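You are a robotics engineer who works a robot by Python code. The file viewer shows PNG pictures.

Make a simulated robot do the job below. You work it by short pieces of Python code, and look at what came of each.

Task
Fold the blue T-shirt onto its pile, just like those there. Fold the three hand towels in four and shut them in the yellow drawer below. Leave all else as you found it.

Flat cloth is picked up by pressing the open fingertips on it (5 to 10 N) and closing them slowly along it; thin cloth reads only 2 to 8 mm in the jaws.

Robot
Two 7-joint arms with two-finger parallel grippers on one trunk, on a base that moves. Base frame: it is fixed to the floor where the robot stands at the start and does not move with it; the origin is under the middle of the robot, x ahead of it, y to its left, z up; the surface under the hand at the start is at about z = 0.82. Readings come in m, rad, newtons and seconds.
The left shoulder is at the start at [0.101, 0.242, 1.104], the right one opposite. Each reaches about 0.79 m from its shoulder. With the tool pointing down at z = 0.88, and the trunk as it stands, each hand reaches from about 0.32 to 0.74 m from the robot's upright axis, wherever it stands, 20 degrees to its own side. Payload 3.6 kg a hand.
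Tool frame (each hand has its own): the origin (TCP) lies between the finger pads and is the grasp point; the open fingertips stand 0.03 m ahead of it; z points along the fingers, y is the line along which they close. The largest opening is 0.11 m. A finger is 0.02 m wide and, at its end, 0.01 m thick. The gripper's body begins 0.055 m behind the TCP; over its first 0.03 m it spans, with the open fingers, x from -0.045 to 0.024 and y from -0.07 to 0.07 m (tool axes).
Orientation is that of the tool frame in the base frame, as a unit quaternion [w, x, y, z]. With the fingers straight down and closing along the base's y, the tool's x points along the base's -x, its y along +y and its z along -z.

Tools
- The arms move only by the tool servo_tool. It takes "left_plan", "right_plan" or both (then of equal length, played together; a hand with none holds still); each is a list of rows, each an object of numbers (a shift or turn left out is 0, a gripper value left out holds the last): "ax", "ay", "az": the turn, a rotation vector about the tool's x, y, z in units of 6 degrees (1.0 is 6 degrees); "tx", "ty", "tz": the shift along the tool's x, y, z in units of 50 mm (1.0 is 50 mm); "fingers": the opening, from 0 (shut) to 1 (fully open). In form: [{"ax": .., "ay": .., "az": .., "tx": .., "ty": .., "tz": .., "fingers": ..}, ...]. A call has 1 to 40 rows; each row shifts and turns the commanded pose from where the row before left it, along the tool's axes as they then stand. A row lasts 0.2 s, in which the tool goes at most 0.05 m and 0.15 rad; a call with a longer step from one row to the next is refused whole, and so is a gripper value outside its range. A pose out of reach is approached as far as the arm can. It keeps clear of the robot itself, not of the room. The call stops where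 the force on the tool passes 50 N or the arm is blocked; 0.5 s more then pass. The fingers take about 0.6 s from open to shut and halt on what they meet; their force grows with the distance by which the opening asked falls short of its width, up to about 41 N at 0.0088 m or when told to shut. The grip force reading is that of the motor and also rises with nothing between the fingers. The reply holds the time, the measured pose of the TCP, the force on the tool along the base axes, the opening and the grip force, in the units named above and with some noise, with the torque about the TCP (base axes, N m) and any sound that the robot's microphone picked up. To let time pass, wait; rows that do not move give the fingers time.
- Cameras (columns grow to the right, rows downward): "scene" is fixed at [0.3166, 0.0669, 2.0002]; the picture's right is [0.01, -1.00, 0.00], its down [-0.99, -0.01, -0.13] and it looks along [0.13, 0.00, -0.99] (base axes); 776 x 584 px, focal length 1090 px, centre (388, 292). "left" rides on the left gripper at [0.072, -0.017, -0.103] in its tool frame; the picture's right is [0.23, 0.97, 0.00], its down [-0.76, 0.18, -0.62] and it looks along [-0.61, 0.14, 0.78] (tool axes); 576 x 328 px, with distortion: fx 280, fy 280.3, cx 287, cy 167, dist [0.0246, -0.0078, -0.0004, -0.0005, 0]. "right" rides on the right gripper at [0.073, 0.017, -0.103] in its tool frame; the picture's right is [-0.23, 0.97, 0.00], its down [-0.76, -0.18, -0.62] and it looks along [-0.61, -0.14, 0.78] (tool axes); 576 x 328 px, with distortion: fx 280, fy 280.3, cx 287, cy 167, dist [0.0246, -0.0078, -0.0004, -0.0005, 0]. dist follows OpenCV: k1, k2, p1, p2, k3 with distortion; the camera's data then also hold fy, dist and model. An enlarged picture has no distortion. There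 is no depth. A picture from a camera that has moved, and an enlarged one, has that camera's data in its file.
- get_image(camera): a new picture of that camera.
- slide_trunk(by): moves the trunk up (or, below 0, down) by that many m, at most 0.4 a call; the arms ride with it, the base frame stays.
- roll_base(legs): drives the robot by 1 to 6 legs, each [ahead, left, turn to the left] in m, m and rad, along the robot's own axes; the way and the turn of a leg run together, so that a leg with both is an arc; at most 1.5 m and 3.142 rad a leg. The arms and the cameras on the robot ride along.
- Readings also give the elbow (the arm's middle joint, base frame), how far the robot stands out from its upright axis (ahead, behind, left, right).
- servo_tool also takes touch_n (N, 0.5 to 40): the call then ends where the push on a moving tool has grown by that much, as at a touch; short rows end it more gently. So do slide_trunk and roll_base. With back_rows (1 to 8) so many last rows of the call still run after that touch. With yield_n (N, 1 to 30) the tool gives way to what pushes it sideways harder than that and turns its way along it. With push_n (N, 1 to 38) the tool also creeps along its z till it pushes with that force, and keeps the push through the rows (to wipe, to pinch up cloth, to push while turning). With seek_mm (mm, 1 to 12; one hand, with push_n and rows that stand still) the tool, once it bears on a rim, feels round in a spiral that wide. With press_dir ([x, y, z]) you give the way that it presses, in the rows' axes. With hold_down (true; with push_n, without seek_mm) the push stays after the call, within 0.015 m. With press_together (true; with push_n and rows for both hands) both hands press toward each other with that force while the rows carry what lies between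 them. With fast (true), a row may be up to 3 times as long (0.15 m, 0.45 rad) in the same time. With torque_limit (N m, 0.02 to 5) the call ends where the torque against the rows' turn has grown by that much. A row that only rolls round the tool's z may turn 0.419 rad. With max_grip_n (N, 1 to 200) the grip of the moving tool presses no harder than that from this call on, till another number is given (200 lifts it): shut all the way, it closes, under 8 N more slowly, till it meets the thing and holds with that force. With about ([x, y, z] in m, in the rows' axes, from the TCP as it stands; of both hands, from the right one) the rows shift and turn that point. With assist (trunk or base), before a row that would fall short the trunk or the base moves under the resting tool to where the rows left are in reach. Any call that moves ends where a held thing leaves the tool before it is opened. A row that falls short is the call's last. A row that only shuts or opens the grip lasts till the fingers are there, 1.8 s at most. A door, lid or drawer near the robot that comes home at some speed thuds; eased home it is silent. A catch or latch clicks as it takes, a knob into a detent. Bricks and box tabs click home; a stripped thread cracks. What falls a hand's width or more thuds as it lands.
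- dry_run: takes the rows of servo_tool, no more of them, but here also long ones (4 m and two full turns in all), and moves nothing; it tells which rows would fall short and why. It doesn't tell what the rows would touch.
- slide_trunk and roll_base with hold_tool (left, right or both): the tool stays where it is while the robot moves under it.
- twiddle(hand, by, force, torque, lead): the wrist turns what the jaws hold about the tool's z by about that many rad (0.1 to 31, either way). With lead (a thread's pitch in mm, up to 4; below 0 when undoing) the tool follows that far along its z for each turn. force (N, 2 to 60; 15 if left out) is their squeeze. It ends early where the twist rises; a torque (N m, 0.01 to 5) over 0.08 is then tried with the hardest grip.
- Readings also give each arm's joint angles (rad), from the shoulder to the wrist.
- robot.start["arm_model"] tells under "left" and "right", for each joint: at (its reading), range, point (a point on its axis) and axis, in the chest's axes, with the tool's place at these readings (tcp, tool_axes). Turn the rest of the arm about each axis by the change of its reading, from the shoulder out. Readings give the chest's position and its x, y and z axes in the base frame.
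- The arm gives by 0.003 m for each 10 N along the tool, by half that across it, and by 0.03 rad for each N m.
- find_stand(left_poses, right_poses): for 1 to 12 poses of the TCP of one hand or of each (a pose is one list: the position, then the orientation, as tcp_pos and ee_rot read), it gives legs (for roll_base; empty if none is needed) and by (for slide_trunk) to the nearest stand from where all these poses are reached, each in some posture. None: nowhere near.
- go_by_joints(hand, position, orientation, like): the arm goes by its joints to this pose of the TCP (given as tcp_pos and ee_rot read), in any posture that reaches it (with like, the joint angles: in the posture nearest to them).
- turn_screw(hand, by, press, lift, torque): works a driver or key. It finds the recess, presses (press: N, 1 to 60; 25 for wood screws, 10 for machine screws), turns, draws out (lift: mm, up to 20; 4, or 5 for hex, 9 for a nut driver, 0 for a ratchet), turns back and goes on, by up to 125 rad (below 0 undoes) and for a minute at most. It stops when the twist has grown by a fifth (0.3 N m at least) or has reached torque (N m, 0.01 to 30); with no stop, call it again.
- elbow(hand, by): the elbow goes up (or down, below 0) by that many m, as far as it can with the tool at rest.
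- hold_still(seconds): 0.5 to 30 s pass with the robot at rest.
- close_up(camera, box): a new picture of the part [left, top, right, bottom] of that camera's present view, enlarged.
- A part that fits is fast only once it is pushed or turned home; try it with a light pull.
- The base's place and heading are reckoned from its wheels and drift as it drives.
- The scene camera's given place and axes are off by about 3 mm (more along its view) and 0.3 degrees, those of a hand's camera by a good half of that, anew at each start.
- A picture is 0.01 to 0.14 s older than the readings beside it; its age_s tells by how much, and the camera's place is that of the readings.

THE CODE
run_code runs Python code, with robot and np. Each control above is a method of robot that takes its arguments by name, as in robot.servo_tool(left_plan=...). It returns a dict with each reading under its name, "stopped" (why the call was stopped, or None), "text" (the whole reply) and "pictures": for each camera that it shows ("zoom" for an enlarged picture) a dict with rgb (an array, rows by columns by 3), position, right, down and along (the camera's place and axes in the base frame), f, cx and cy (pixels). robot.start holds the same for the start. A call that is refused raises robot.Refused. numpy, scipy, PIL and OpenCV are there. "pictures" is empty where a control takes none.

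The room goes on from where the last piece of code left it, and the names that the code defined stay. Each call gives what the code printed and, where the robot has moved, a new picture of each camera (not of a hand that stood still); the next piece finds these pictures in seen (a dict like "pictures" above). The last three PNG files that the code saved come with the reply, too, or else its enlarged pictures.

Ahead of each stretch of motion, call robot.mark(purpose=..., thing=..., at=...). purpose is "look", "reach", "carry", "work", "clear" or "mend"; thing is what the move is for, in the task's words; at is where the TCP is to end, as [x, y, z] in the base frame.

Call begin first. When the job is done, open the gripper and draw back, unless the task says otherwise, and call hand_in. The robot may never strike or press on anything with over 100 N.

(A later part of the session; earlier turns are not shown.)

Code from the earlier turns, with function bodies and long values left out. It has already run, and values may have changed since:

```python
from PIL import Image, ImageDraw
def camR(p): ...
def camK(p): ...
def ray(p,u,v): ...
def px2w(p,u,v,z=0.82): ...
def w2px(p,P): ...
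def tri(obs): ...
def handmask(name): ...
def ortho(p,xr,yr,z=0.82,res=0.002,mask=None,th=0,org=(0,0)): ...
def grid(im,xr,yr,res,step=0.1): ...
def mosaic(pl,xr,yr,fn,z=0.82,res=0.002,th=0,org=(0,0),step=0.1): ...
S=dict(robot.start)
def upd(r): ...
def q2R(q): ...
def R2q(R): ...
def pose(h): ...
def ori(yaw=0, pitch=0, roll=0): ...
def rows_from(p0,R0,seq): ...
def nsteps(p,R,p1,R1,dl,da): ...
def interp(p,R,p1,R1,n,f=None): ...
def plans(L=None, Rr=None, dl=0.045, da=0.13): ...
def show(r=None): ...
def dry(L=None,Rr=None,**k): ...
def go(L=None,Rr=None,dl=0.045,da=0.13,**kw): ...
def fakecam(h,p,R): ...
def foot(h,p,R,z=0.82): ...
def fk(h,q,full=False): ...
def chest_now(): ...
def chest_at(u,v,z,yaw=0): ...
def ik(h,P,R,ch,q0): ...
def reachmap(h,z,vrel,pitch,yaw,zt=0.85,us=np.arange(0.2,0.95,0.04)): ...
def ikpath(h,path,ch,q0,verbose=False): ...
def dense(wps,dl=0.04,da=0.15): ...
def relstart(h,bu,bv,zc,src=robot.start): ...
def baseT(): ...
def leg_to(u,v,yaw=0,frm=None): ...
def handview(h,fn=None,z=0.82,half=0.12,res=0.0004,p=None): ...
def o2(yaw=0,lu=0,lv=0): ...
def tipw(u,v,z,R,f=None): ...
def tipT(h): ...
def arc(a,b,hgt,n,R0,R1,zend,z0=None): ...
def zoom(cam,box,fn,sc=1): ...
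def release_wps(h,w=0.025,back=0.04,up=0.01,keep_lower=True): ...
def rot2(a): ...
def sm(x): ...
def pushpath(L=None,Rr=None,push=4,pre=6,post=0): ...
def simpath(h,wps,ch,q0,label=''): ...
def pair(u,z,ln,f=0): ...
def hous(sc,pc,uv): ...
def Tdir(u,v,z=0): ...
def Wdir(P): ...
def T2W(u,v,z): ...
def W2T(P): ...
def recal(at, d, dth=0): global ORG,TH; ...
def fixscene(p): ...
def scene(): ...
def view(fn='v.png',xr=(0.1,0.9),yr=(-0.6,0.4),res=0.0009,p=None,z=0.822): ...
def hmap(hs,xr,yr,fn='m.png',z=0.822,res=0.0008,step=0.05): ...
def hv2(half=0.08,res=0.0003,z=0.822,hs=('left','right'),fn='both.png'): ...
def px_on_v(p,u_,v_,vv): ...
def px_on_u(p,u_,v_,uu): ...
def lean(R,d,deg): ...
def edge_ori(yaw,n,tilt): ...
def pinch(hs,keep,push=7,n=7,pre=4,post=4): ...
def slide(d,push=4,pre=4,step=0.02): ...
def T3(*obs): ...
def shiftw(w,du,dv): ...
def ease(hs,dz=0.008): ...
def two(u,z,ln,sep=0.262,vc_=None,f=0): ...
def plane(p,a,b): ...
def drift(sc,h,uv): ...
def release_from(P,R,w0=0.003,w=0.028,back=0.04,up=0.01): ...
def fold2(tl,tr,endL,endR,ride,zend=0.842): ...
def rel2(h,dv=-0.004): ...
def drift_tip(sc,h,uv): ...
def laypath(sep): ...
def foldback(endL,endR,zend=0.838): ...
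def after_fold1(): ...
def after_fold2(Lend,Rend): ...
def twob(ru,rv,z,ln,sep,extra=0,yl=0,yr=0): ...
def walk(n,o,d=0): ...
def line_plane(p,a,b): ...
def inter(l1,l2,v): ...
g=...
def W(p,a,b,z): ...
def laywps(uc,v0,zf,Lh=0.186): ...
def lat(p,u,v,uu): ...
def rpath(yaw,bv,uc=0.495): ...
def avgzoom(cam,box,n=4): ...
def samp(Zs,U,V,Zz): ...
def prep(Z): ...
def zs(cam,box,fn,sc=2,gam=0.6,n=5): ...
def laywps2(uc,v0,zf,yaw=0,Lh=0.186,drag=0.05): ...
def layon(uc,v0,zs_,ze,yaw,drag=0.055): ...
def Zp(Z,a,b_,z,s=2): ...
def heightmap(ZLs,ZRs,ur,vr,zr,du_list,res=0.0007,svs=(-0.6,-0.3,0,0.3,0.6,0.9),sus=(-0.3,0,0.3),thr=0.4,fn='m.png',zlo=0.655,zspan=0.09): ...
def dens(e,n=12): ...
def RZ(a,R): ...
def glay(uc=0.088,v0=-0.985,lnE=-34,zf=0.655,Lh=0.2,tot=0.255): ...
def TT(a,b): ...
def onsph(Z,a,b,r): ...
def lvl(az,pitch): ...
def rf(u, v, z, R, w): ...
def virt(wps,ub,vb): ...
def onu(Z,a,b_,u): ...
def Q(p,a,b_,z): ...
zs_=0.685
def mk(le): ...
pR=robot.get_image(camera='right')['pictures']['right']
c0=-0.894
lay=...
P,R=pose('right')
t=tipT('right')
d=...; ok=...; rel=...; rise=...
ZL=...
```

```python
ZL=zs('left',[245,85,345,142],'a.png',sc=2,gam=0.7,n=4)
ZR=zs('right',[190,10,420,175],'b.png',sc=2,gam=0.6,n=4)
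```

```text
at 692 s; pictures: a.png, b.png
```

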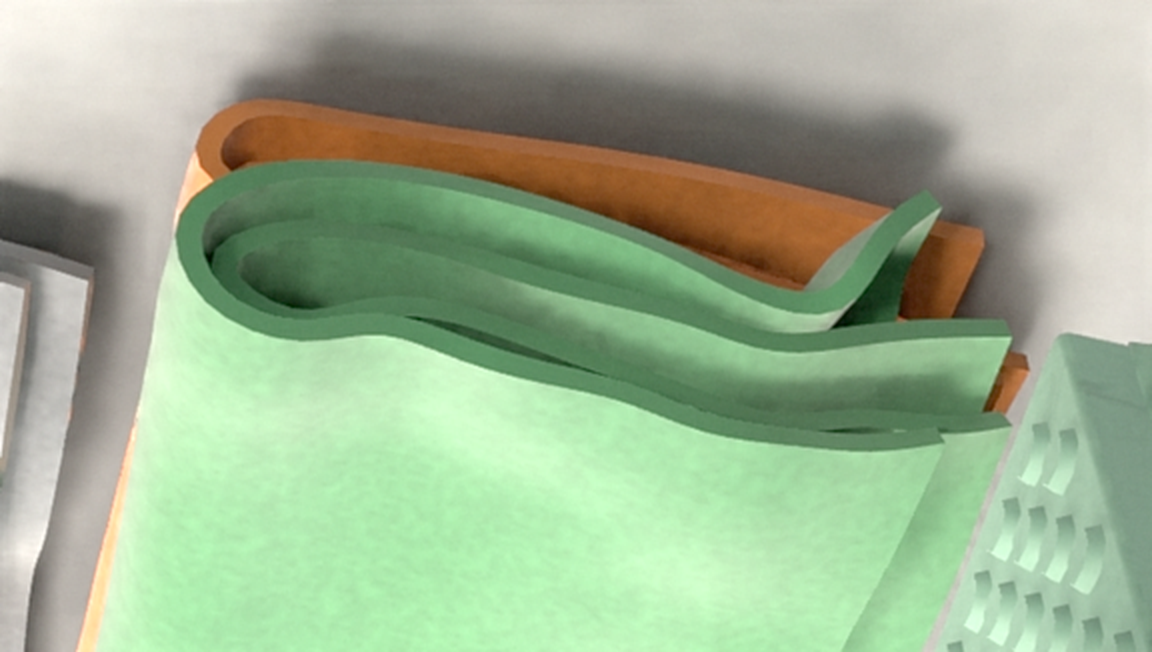

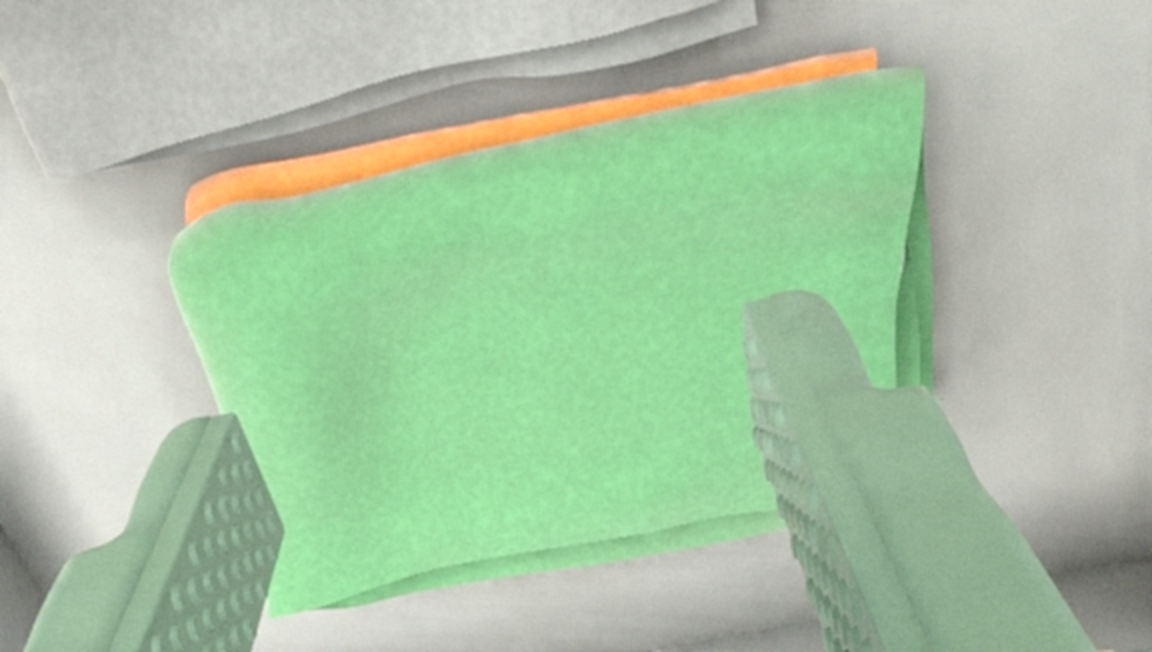

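```python
print('spine end',T3((ZL,182/2,255/2),(ZR,923/2,72/2)))
print('top edge',T3((ZL,620/2,400/2),(ZR,897/2,330/2)))
print('orange spine end',T3((ZL,198/2,150/2),(ZR,876/2,50/2)))
for nm,q,z in[('D',(942,440),0.712),('C',(1008,422),0.707),('B',(1008,330),0.697),('A',(932,200),0.675)]: print(nm,Zp(ZL,*q,z))
print('far corners',Zp(ZR,272,614,0.705),Zp(ZR,172,255,0.705))
```

```text
spine end (array([ 0.029, -0.677,  0.704]), array([0.0033, 0.0033]))
top edge (array([ 0.105, -0.685,  0.706]), array([0.005, 0.005]))
orange spine end (array([ 0.029, -0.681,  0.671]), array([0.0028, 0.0028]))
D [ 0.164 -0.677  0.712]
C [ 0.175 -0.675  0.707]
B [ 0.171 -0.664  0.697]
A [ 0.157 -0.657  0.675]
far corners [ 0.162 -0.915  0.705] [ 0.026 -0.895  0.705]
at 692 s; pictures: none, as the robot has not moved
```

```python
pL=robot.get_image(camera='left')['pictures']['left']
def mkpush(vp,yaw,l0):
    ap=[tipw(-0.11,vp,0.885,o2(yaw*0.55,0),0.2),tipw(-0.195,vp,0.84,o2(yaw,l0*0.5),0.0),tipw(-0.21,vp,0.795,o2(yaw,l0),0.0),tipw(-0.207,vp,0.762,o2(yaw,l0),0.0)]
    ps=[tipw(u_,vp,0.758,o2(yaw,ln),0.0) for u_,ln in[(-0.196,l0),(-0.182,l0+1),(-0.16,l0+4),(-0.07,32),(0.02,46),(0.11,56),(0.135,58),(0.153,59),(0.165,60),(0.172,60)]]
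    return ap,ps
for vp,yaw,l0 in[(-0.80,90,12),(-0.83,90,12),(-0.83,90,4),(-0.86,90,8)]:
    ap,ps=mkpush(vp,yaw,l0)
    pl=plans(None,ap+ps+[tipw(0.2,vp,0.758,o2(yaw,60))],0.04); t=robot.dry_run(**pl)['text']; print(vp,yaw,l0,len(pl['right_plan']),t[:200])
    if 'every row' in t: break
```

```text
-0.8 90 12 33 right hand would fall short: row 12, 13, 14, 15 (row 12: joint 4 at its end (1 is at the shoulder); short by 0.018 m and 0.122 rad; another posture of the arm reaches the last pose; with assist the ro
-0.83 90 12 33 right hand would fall short: row 11, 12, 13, 14, 15 (row 11: joint 4 at its end (1 is at the shoulder); short by 0.011 m and 0.07 rad; another posture of the arm reaches the last pose; with assist the
-0.83 90 4 34 right hand would fall short: row 12, 13, 14, 15 (row 12: joint 4 at its end (1 is at the shoulder); short by 0.018 m and 0.122 rad; another posture of the arm reaches the last pose; with assist the ro
-0.86 90 8 33 right hand would fall short: row 11, 12, 13, 14, 15 (row 11: joint 4 at its end (1 is at the shoulder); short by 0.012 m and 0.087 rad; another posture of the arm reaches the last pose; with assist th
at 692 s; pictures: scene
```

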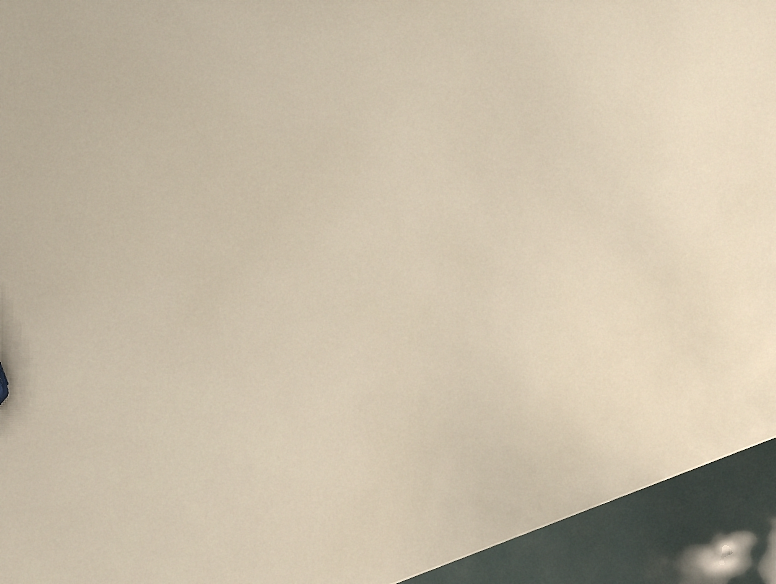

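```python
b=baseT(); found=None
for ub in(-0.545,-0.565,-0.585,-0.605):
    for l0 in(8,0):
        ap,ps=mkpush(-0.80,90,l0)
        pl=plans(None,virt(ap+ps+[tipw(0.2,-0.80,0.758,o2(90,60))],ub,b[1]),0.04); t=robot.dry_run(**pl)['text']; print(ub,l0,t[:170])
        if 'every row' in t: found=(ub,l0); break
    if found: break
print(found)
```

```text
-0.545 8 every row is in reach
(-0.545, 8)
at 692 s; pictures: scene
```

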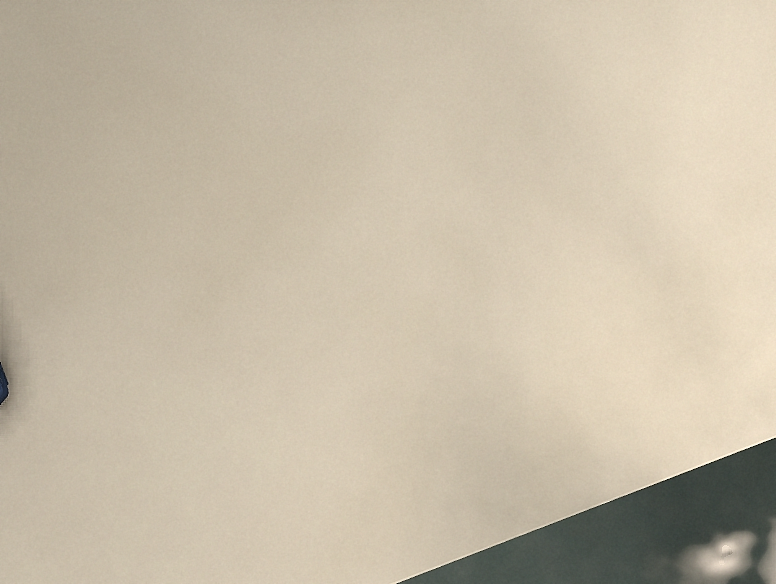

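```python
robot.mark(purpose='reach',thing='yellow drawer',at=[float(x) for x in T2W(-0.21,-0.80,0.79)])
r=upd(robot.roll_base(legs=[leg_to(-0.555,b[1],b[2])])); print(baseT())
ap,ps=mkpush(-0.80,90,8)
ap[0]=tipw(-0.135,-0.80,0.885,o2(48,0),0.2); ap[1]=tipw(-0.20,-0.80,0.84,o2(85,5),0.0); ap[2]=tipw(-0.21,-0.80,0.805,o2(90,8),0.0)
d=dry(None,ap+ps,dl=0.04)
if 'every row' in d['text']:
    r=go(None,ap[:3],dl=0.04); show(); print(tipT('right'))
    pR=robot.get_image(camera='right')['pictures']['right']; Image.fromarray(g(pR['rgb'])).resize((1152,656),Image.LANCZOS).save('b.png')
    hmap([('x',pR)],(-0.3,-0.05),(-0.92,-0.65),'m.png',z=0.785,res=0.0004,step=0.02)
```

```text
[-0.5556 -0.6395  0.3831]
32 rows: every row is in reach
left T [-0.0153 -0.4251  1.044 ] z [-0.   -0.21 -0.98] fw [-0.   -0.98  0.21] w 0.0499 g 0.0 F [0.2, 0.3, 0.0]
right T [-0.2144 -0.8002  0.8353] z [ 0.14 -0.   -0.99] fw [-0.  1. -0.] w 0.0 g 30.7 F [0.1, -0.3, 0.3]
t 696.6 stopped None base [-0.2755, -0.8077, 0.45] trunk [-0.242, 0.521]
[-0.2103 -0.8002  0.8056]
at 697 s; pictures: scene, right, left, b.png, m.png
```

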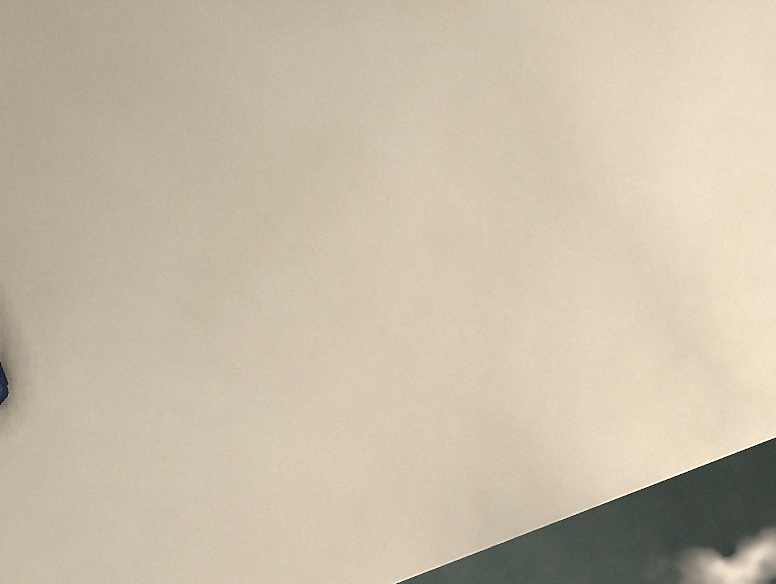

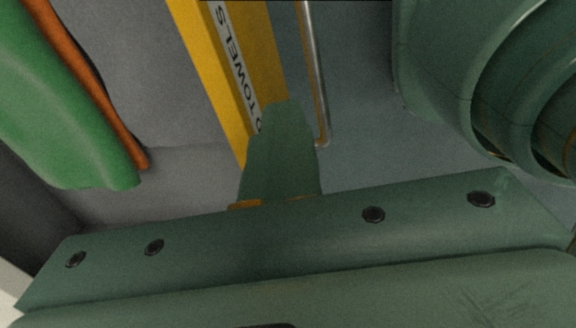

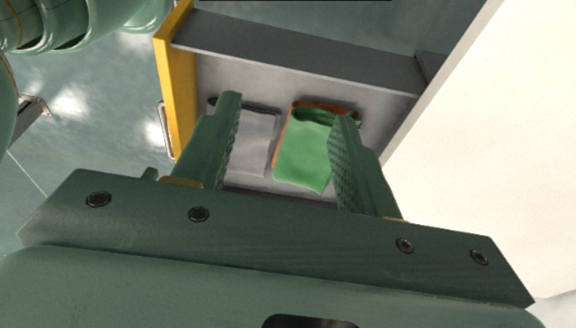

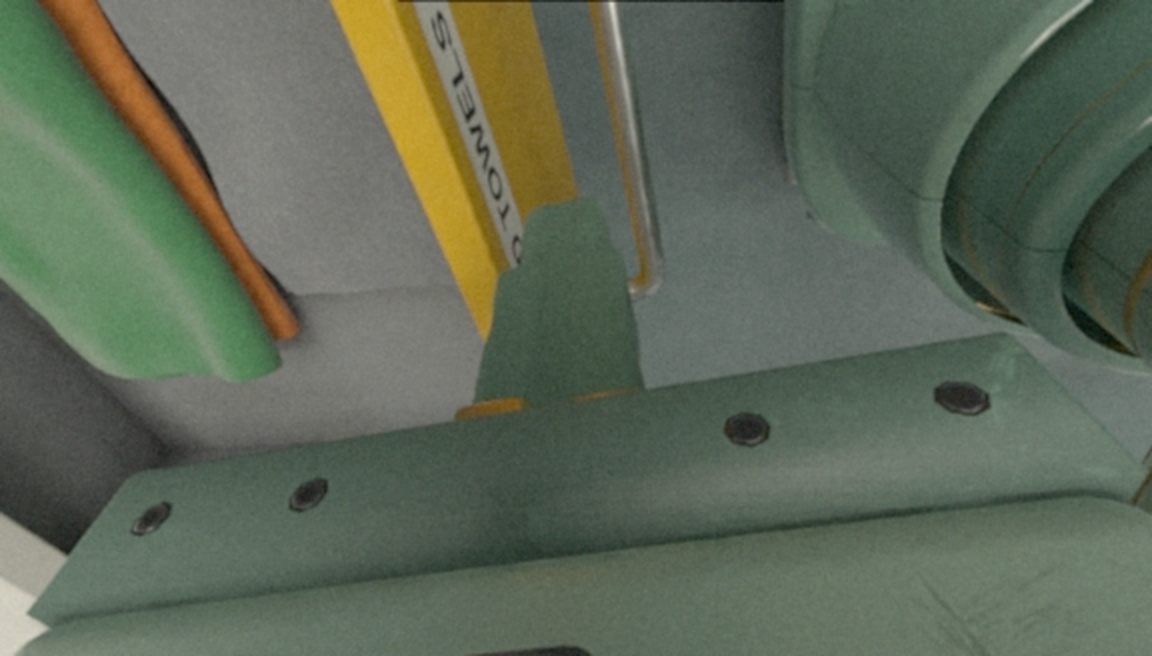

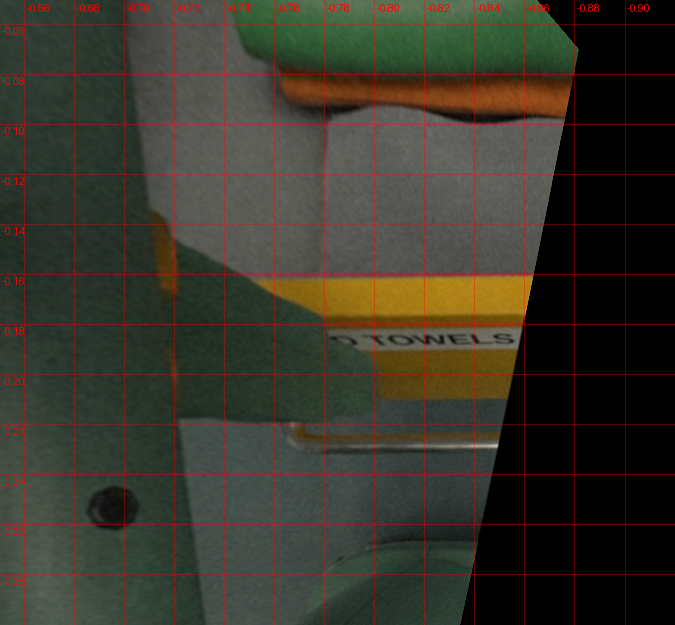

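```python
robot.mark(purpose='work',thing='yellow drawer',at=[float(x) for x in tipw(0.199,-0.80,0.758,o2(90,60))[0]])
r=go(None,ap[3:]+ps,dl=0.03); show(); print(tipT('right'))
if not r['stopped']:
    r=go(None,[tipw(0.212,-0.80,0.758,o2(90,60),0.0)],dl=0.005,touch_n=7); show(); print(tipT('right')); print(r['text'][:400])
pR=robot.get_image(camera='right')['pictures']['right']; Image.fromarray(g(pR['rgb'])).resize((1152,656),Image.LANCZOS).save('b.png')
```

```text
left T [-0.0153 -0.4253  1.044 ] z [-0.   -0.21 -0.98] fw [-0.   -0.98  0.21] w 0.0499 g 0.1 F [0.1, 0.3, -0.1]
right T [ 0.1451 -0.8007  0.7739] z [ 0.87  0.   -0.5 ] fw [-0.  1. -0.] w 0.0 g 30.5 F [-2.7, -1.0, 0.1]
t 700.6 stopped None base [-0.2755, -0.8077, 0.45] trunk [-0.242, 0.521]
[ 0.1711 -0.8007  0.7589]
STOPPED stopped in row 8 (right hand): the force on the tool changed by as much as was asked; the commanded pose now lies on the row's line, as far along as the tool got
left T [-0.0159 -0.4253  1.0443] z [-0.   -0.21 -0.98] fw [-0.   -0.98  0.21] w 0.0499 g 0.0 F [0.1, 0.2, -0.3]
right T [ 0.1713 -0.8001  0.7731] z [ 0.87 -0.   -0.5 ] fw [-0.  1. -0.] w 0.0 g 30.4 F [-3.6, -3.3, 0.6]
t 702.6 stopped stopped in row 8 (right hand): the force on the tool changed by as much as was asked; the commanded pose now lies on the row's line, as far along as the tool got base [-0.2754, -0.8077, 0.45] trunk [-0.242, 0.521]
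[ 0.1973 -0.8001  0.7581]
t: 702.6
left_tcp_pos: [0.12, -0.3828, 1.0443]
left_ee_rot: [0.088, 0.533, 0.84, -0.058]
left_ft_force: [0.1, 0.2, -0.3]
left_moment: [-0.03, 0.01, 0.0]
left_width: 0.0499
left_grasp_force: 0.0
left_joint angles: [1.77, 0.754, -1.223, 1.597, 2.491, -2.189, 0.072]
left_elbow: [-0.1578, -0.2689, 1.133]
right_tcp_pos: [0.4499, -0.641, 0.7731]
right_ee_rot: [-0.423, 0.732, -0.462, 0.268]
right_ft_forc
at 703 s; pictures: scene, right, b.png
```

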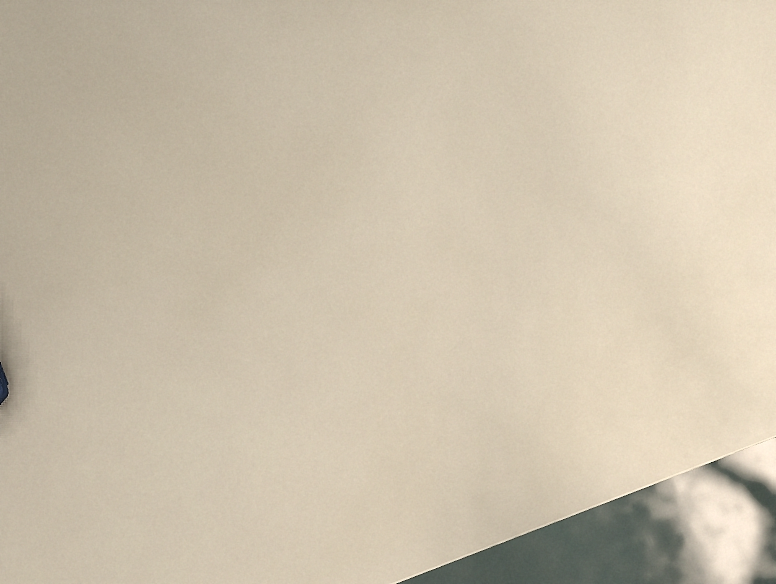

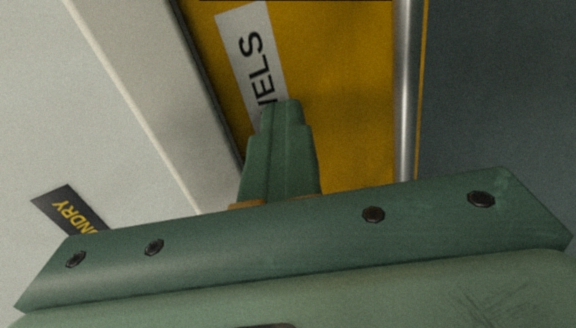

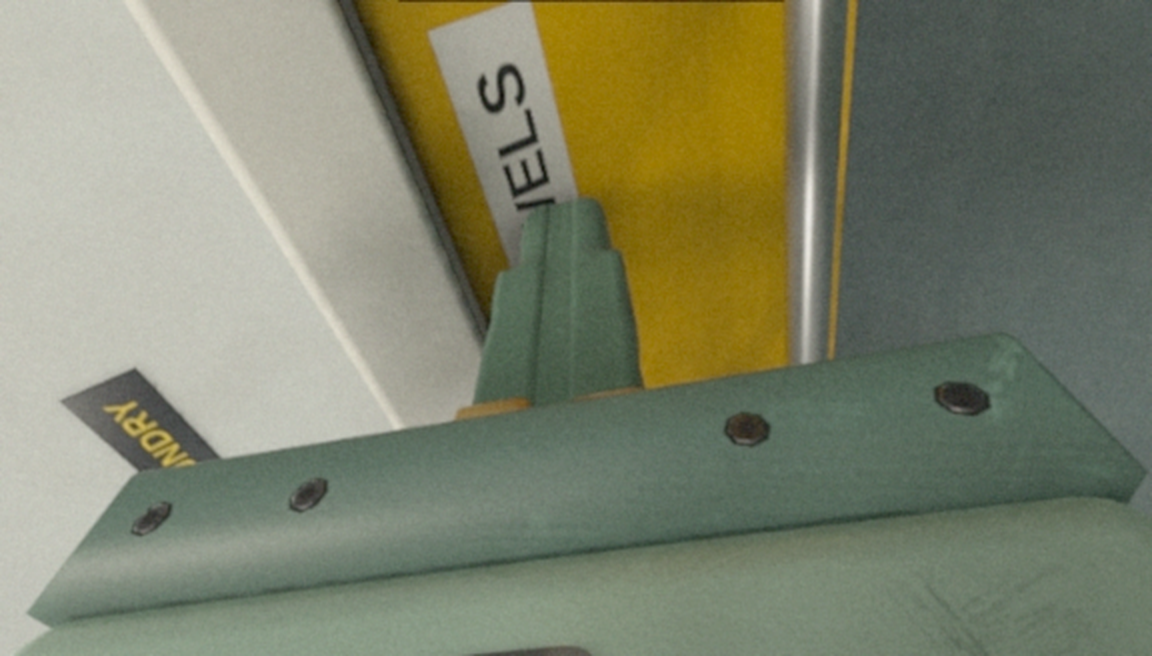

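```python
Rr=[tipw(0.175,-0.80,0.762,o2(90,60),0.0),tipw(0.11,-0.80,0.79,o2(90,57),0.3),tipw(0.03,-0.81,0.85,o2(90,48),0.8),tipw(-0.04,-0.83,0.90,o2(90,38),1.0)]
Pl,Rl=pose('left'); L=[(Pl,Rl,f) for f in(0.5,0.7,0.9,1.0)]
d=dry(L,Rr)
if 'every row' in d['text']:
    robot.mark(purpose='clear',thing='yellow drawer',at=[float(x) for x in Rr[-1][0]])
    r=go(L,Rr); show()
    for h in('left','right'):
        p=robot.get_image(camera=h)['pictures'][h]
        Image.fromarray(g(p['rgb'])).resize((1152,656),Image.LANCZOS).save(h+'_now.png')
```

```text
8 rows: every row is in reach
left T [-0.0151 -0.4253  1.0434] z [-0.01 -0.21 -0.98] fw [-0.   -0.98  0.21] w 0.1099 g 0.1 F [0.1, 0.3, 0.0]
right T [-0.0587 -0.8293  0.9227] z [ 0.62 -0.   -0.78] fw [ 0.  1. -0.] w 0.1099 g 0.1 F [0.4, -0.6, -0.1]
t 704.7 stopped None base [-0.2755, -0.8077, 0.45] trunk [-0.242, 0.521]
at 705 s; pictures: scene, right, left, left_now.png, right_now.png
```

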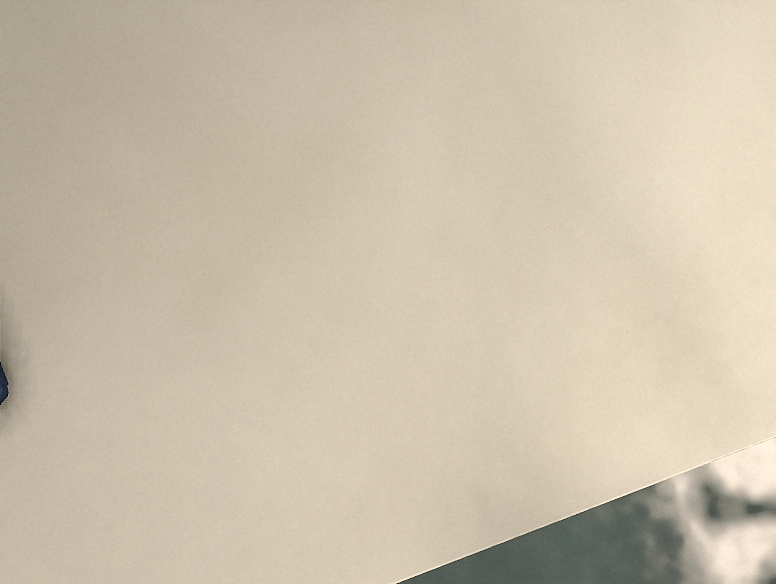

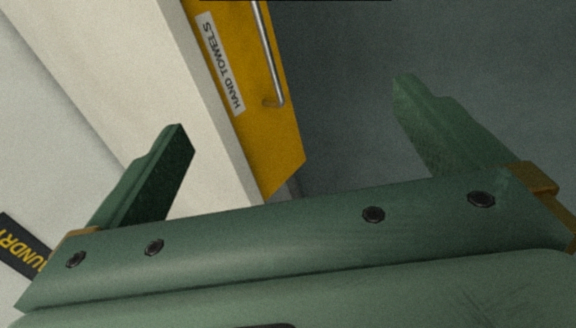

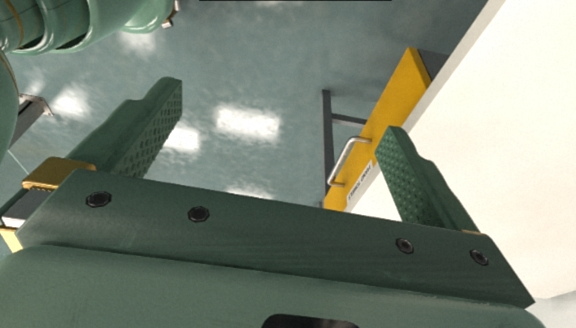

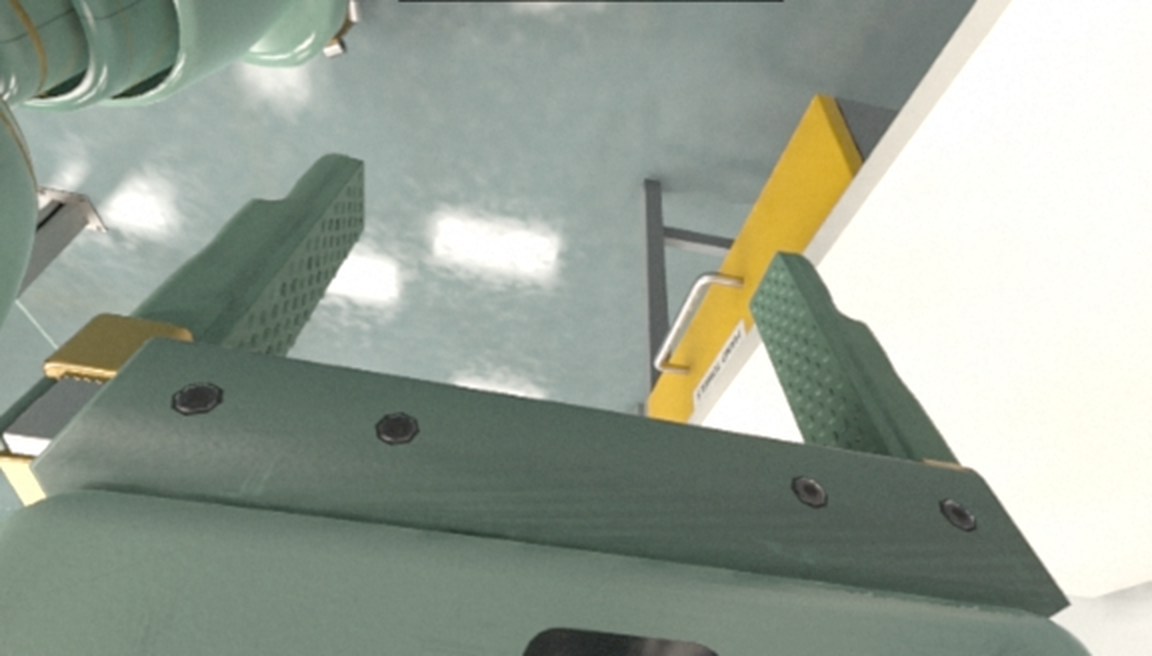

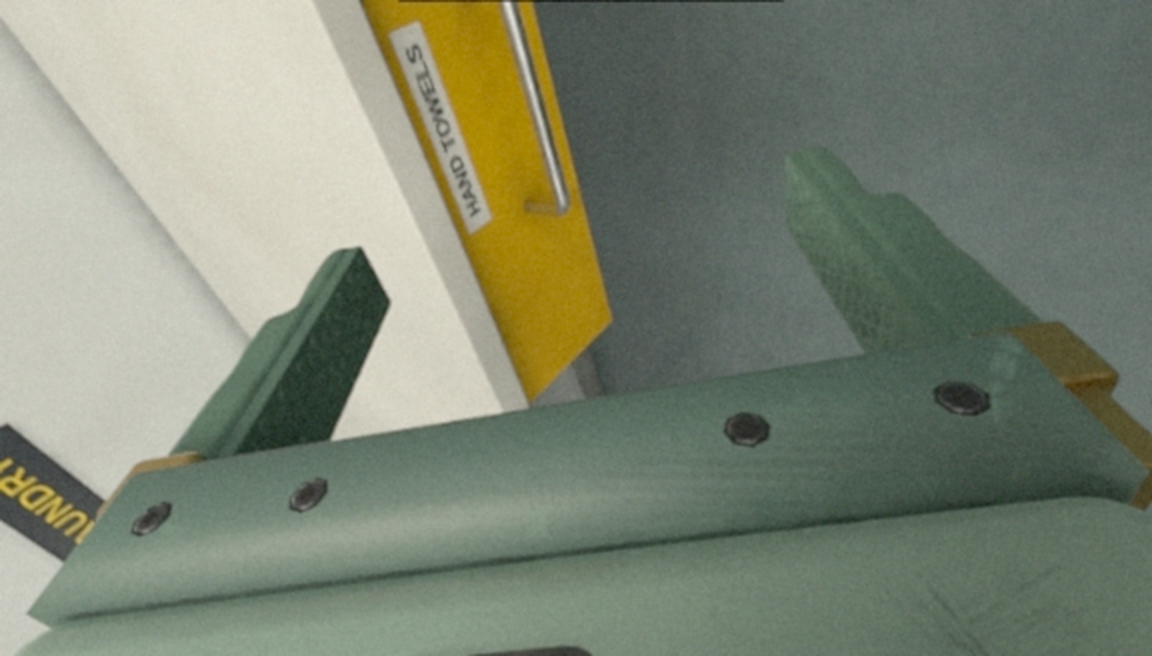

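```python
ZL=zs('left',[370,30,470,100],'a.png',sc=2,gam=0.7,n=3)
Zs=zs('scene',[0,280,110,440],'b.png',sc=1.2,gam=0.7,n=2)
pL=robot.get_image(camera='left')['pictures']['left']; pR=robot.get_image(camera='right')['pictures']['right']
print('front lower-left corner',T3((pL,817/2,96/2),(pR,611/2,321/2)))
print('slab edge',Q(pL,1008,0,0.8205),Q(pR,400,175,0.8205))
```

```text
front lower-left corner (array([ 0.204, -0.533,  0.642]), array([0.0016, 0.0016]))
slab edge [ 0.18  -0.396  0.82 ] [ 0.173 -0.791  0.82 ]
at 705 s; pictures: a.png, b.png
```

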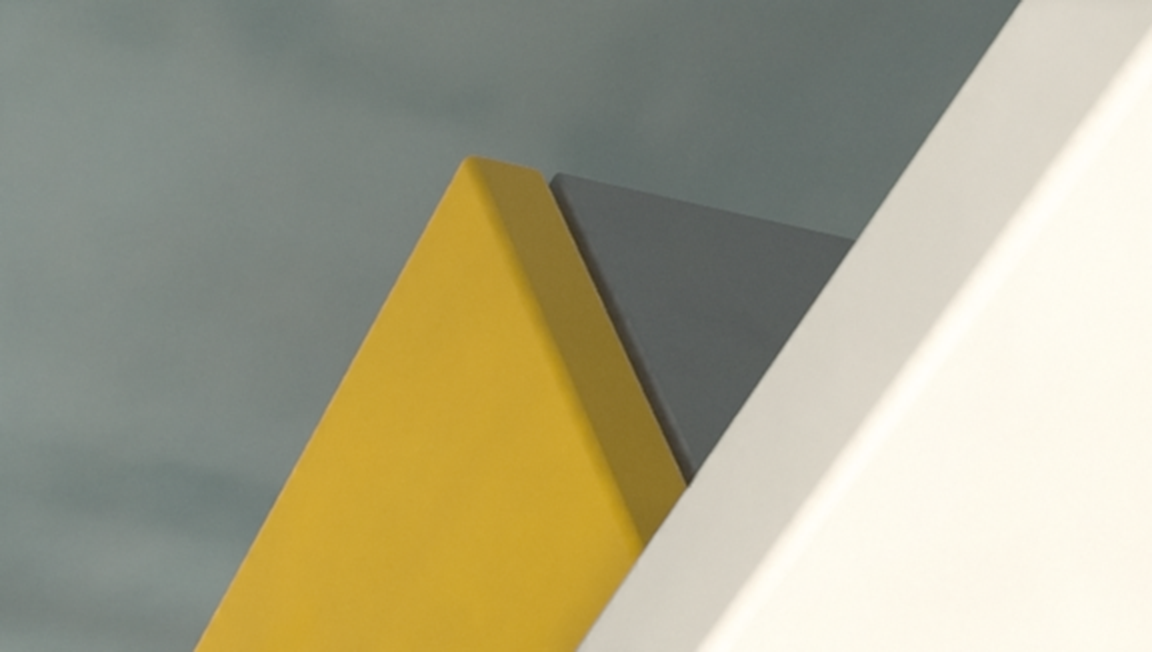

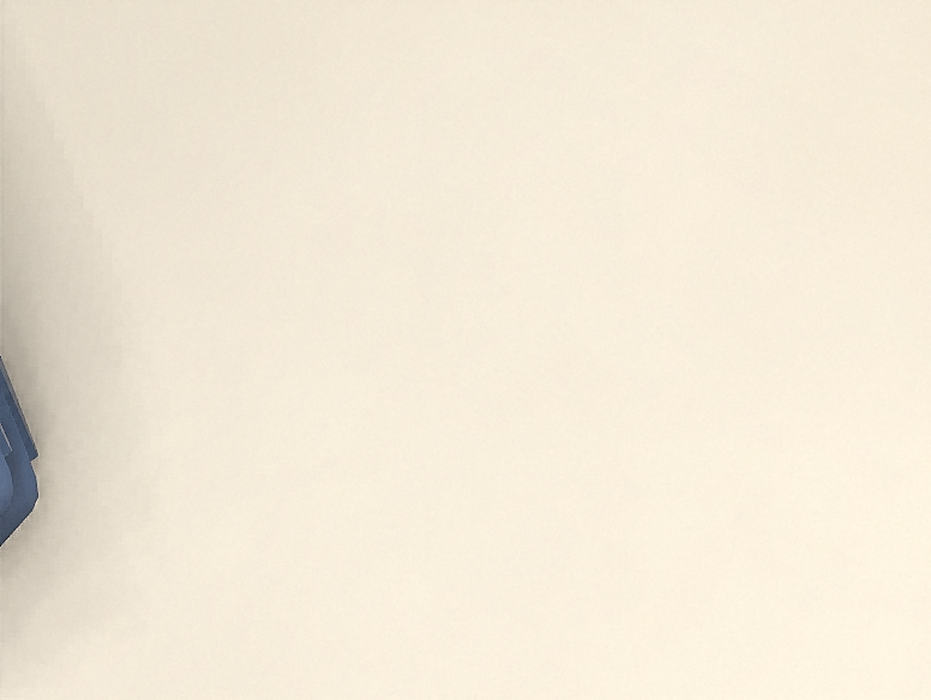

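Request:
hand_in()

```text
Handed in.
```

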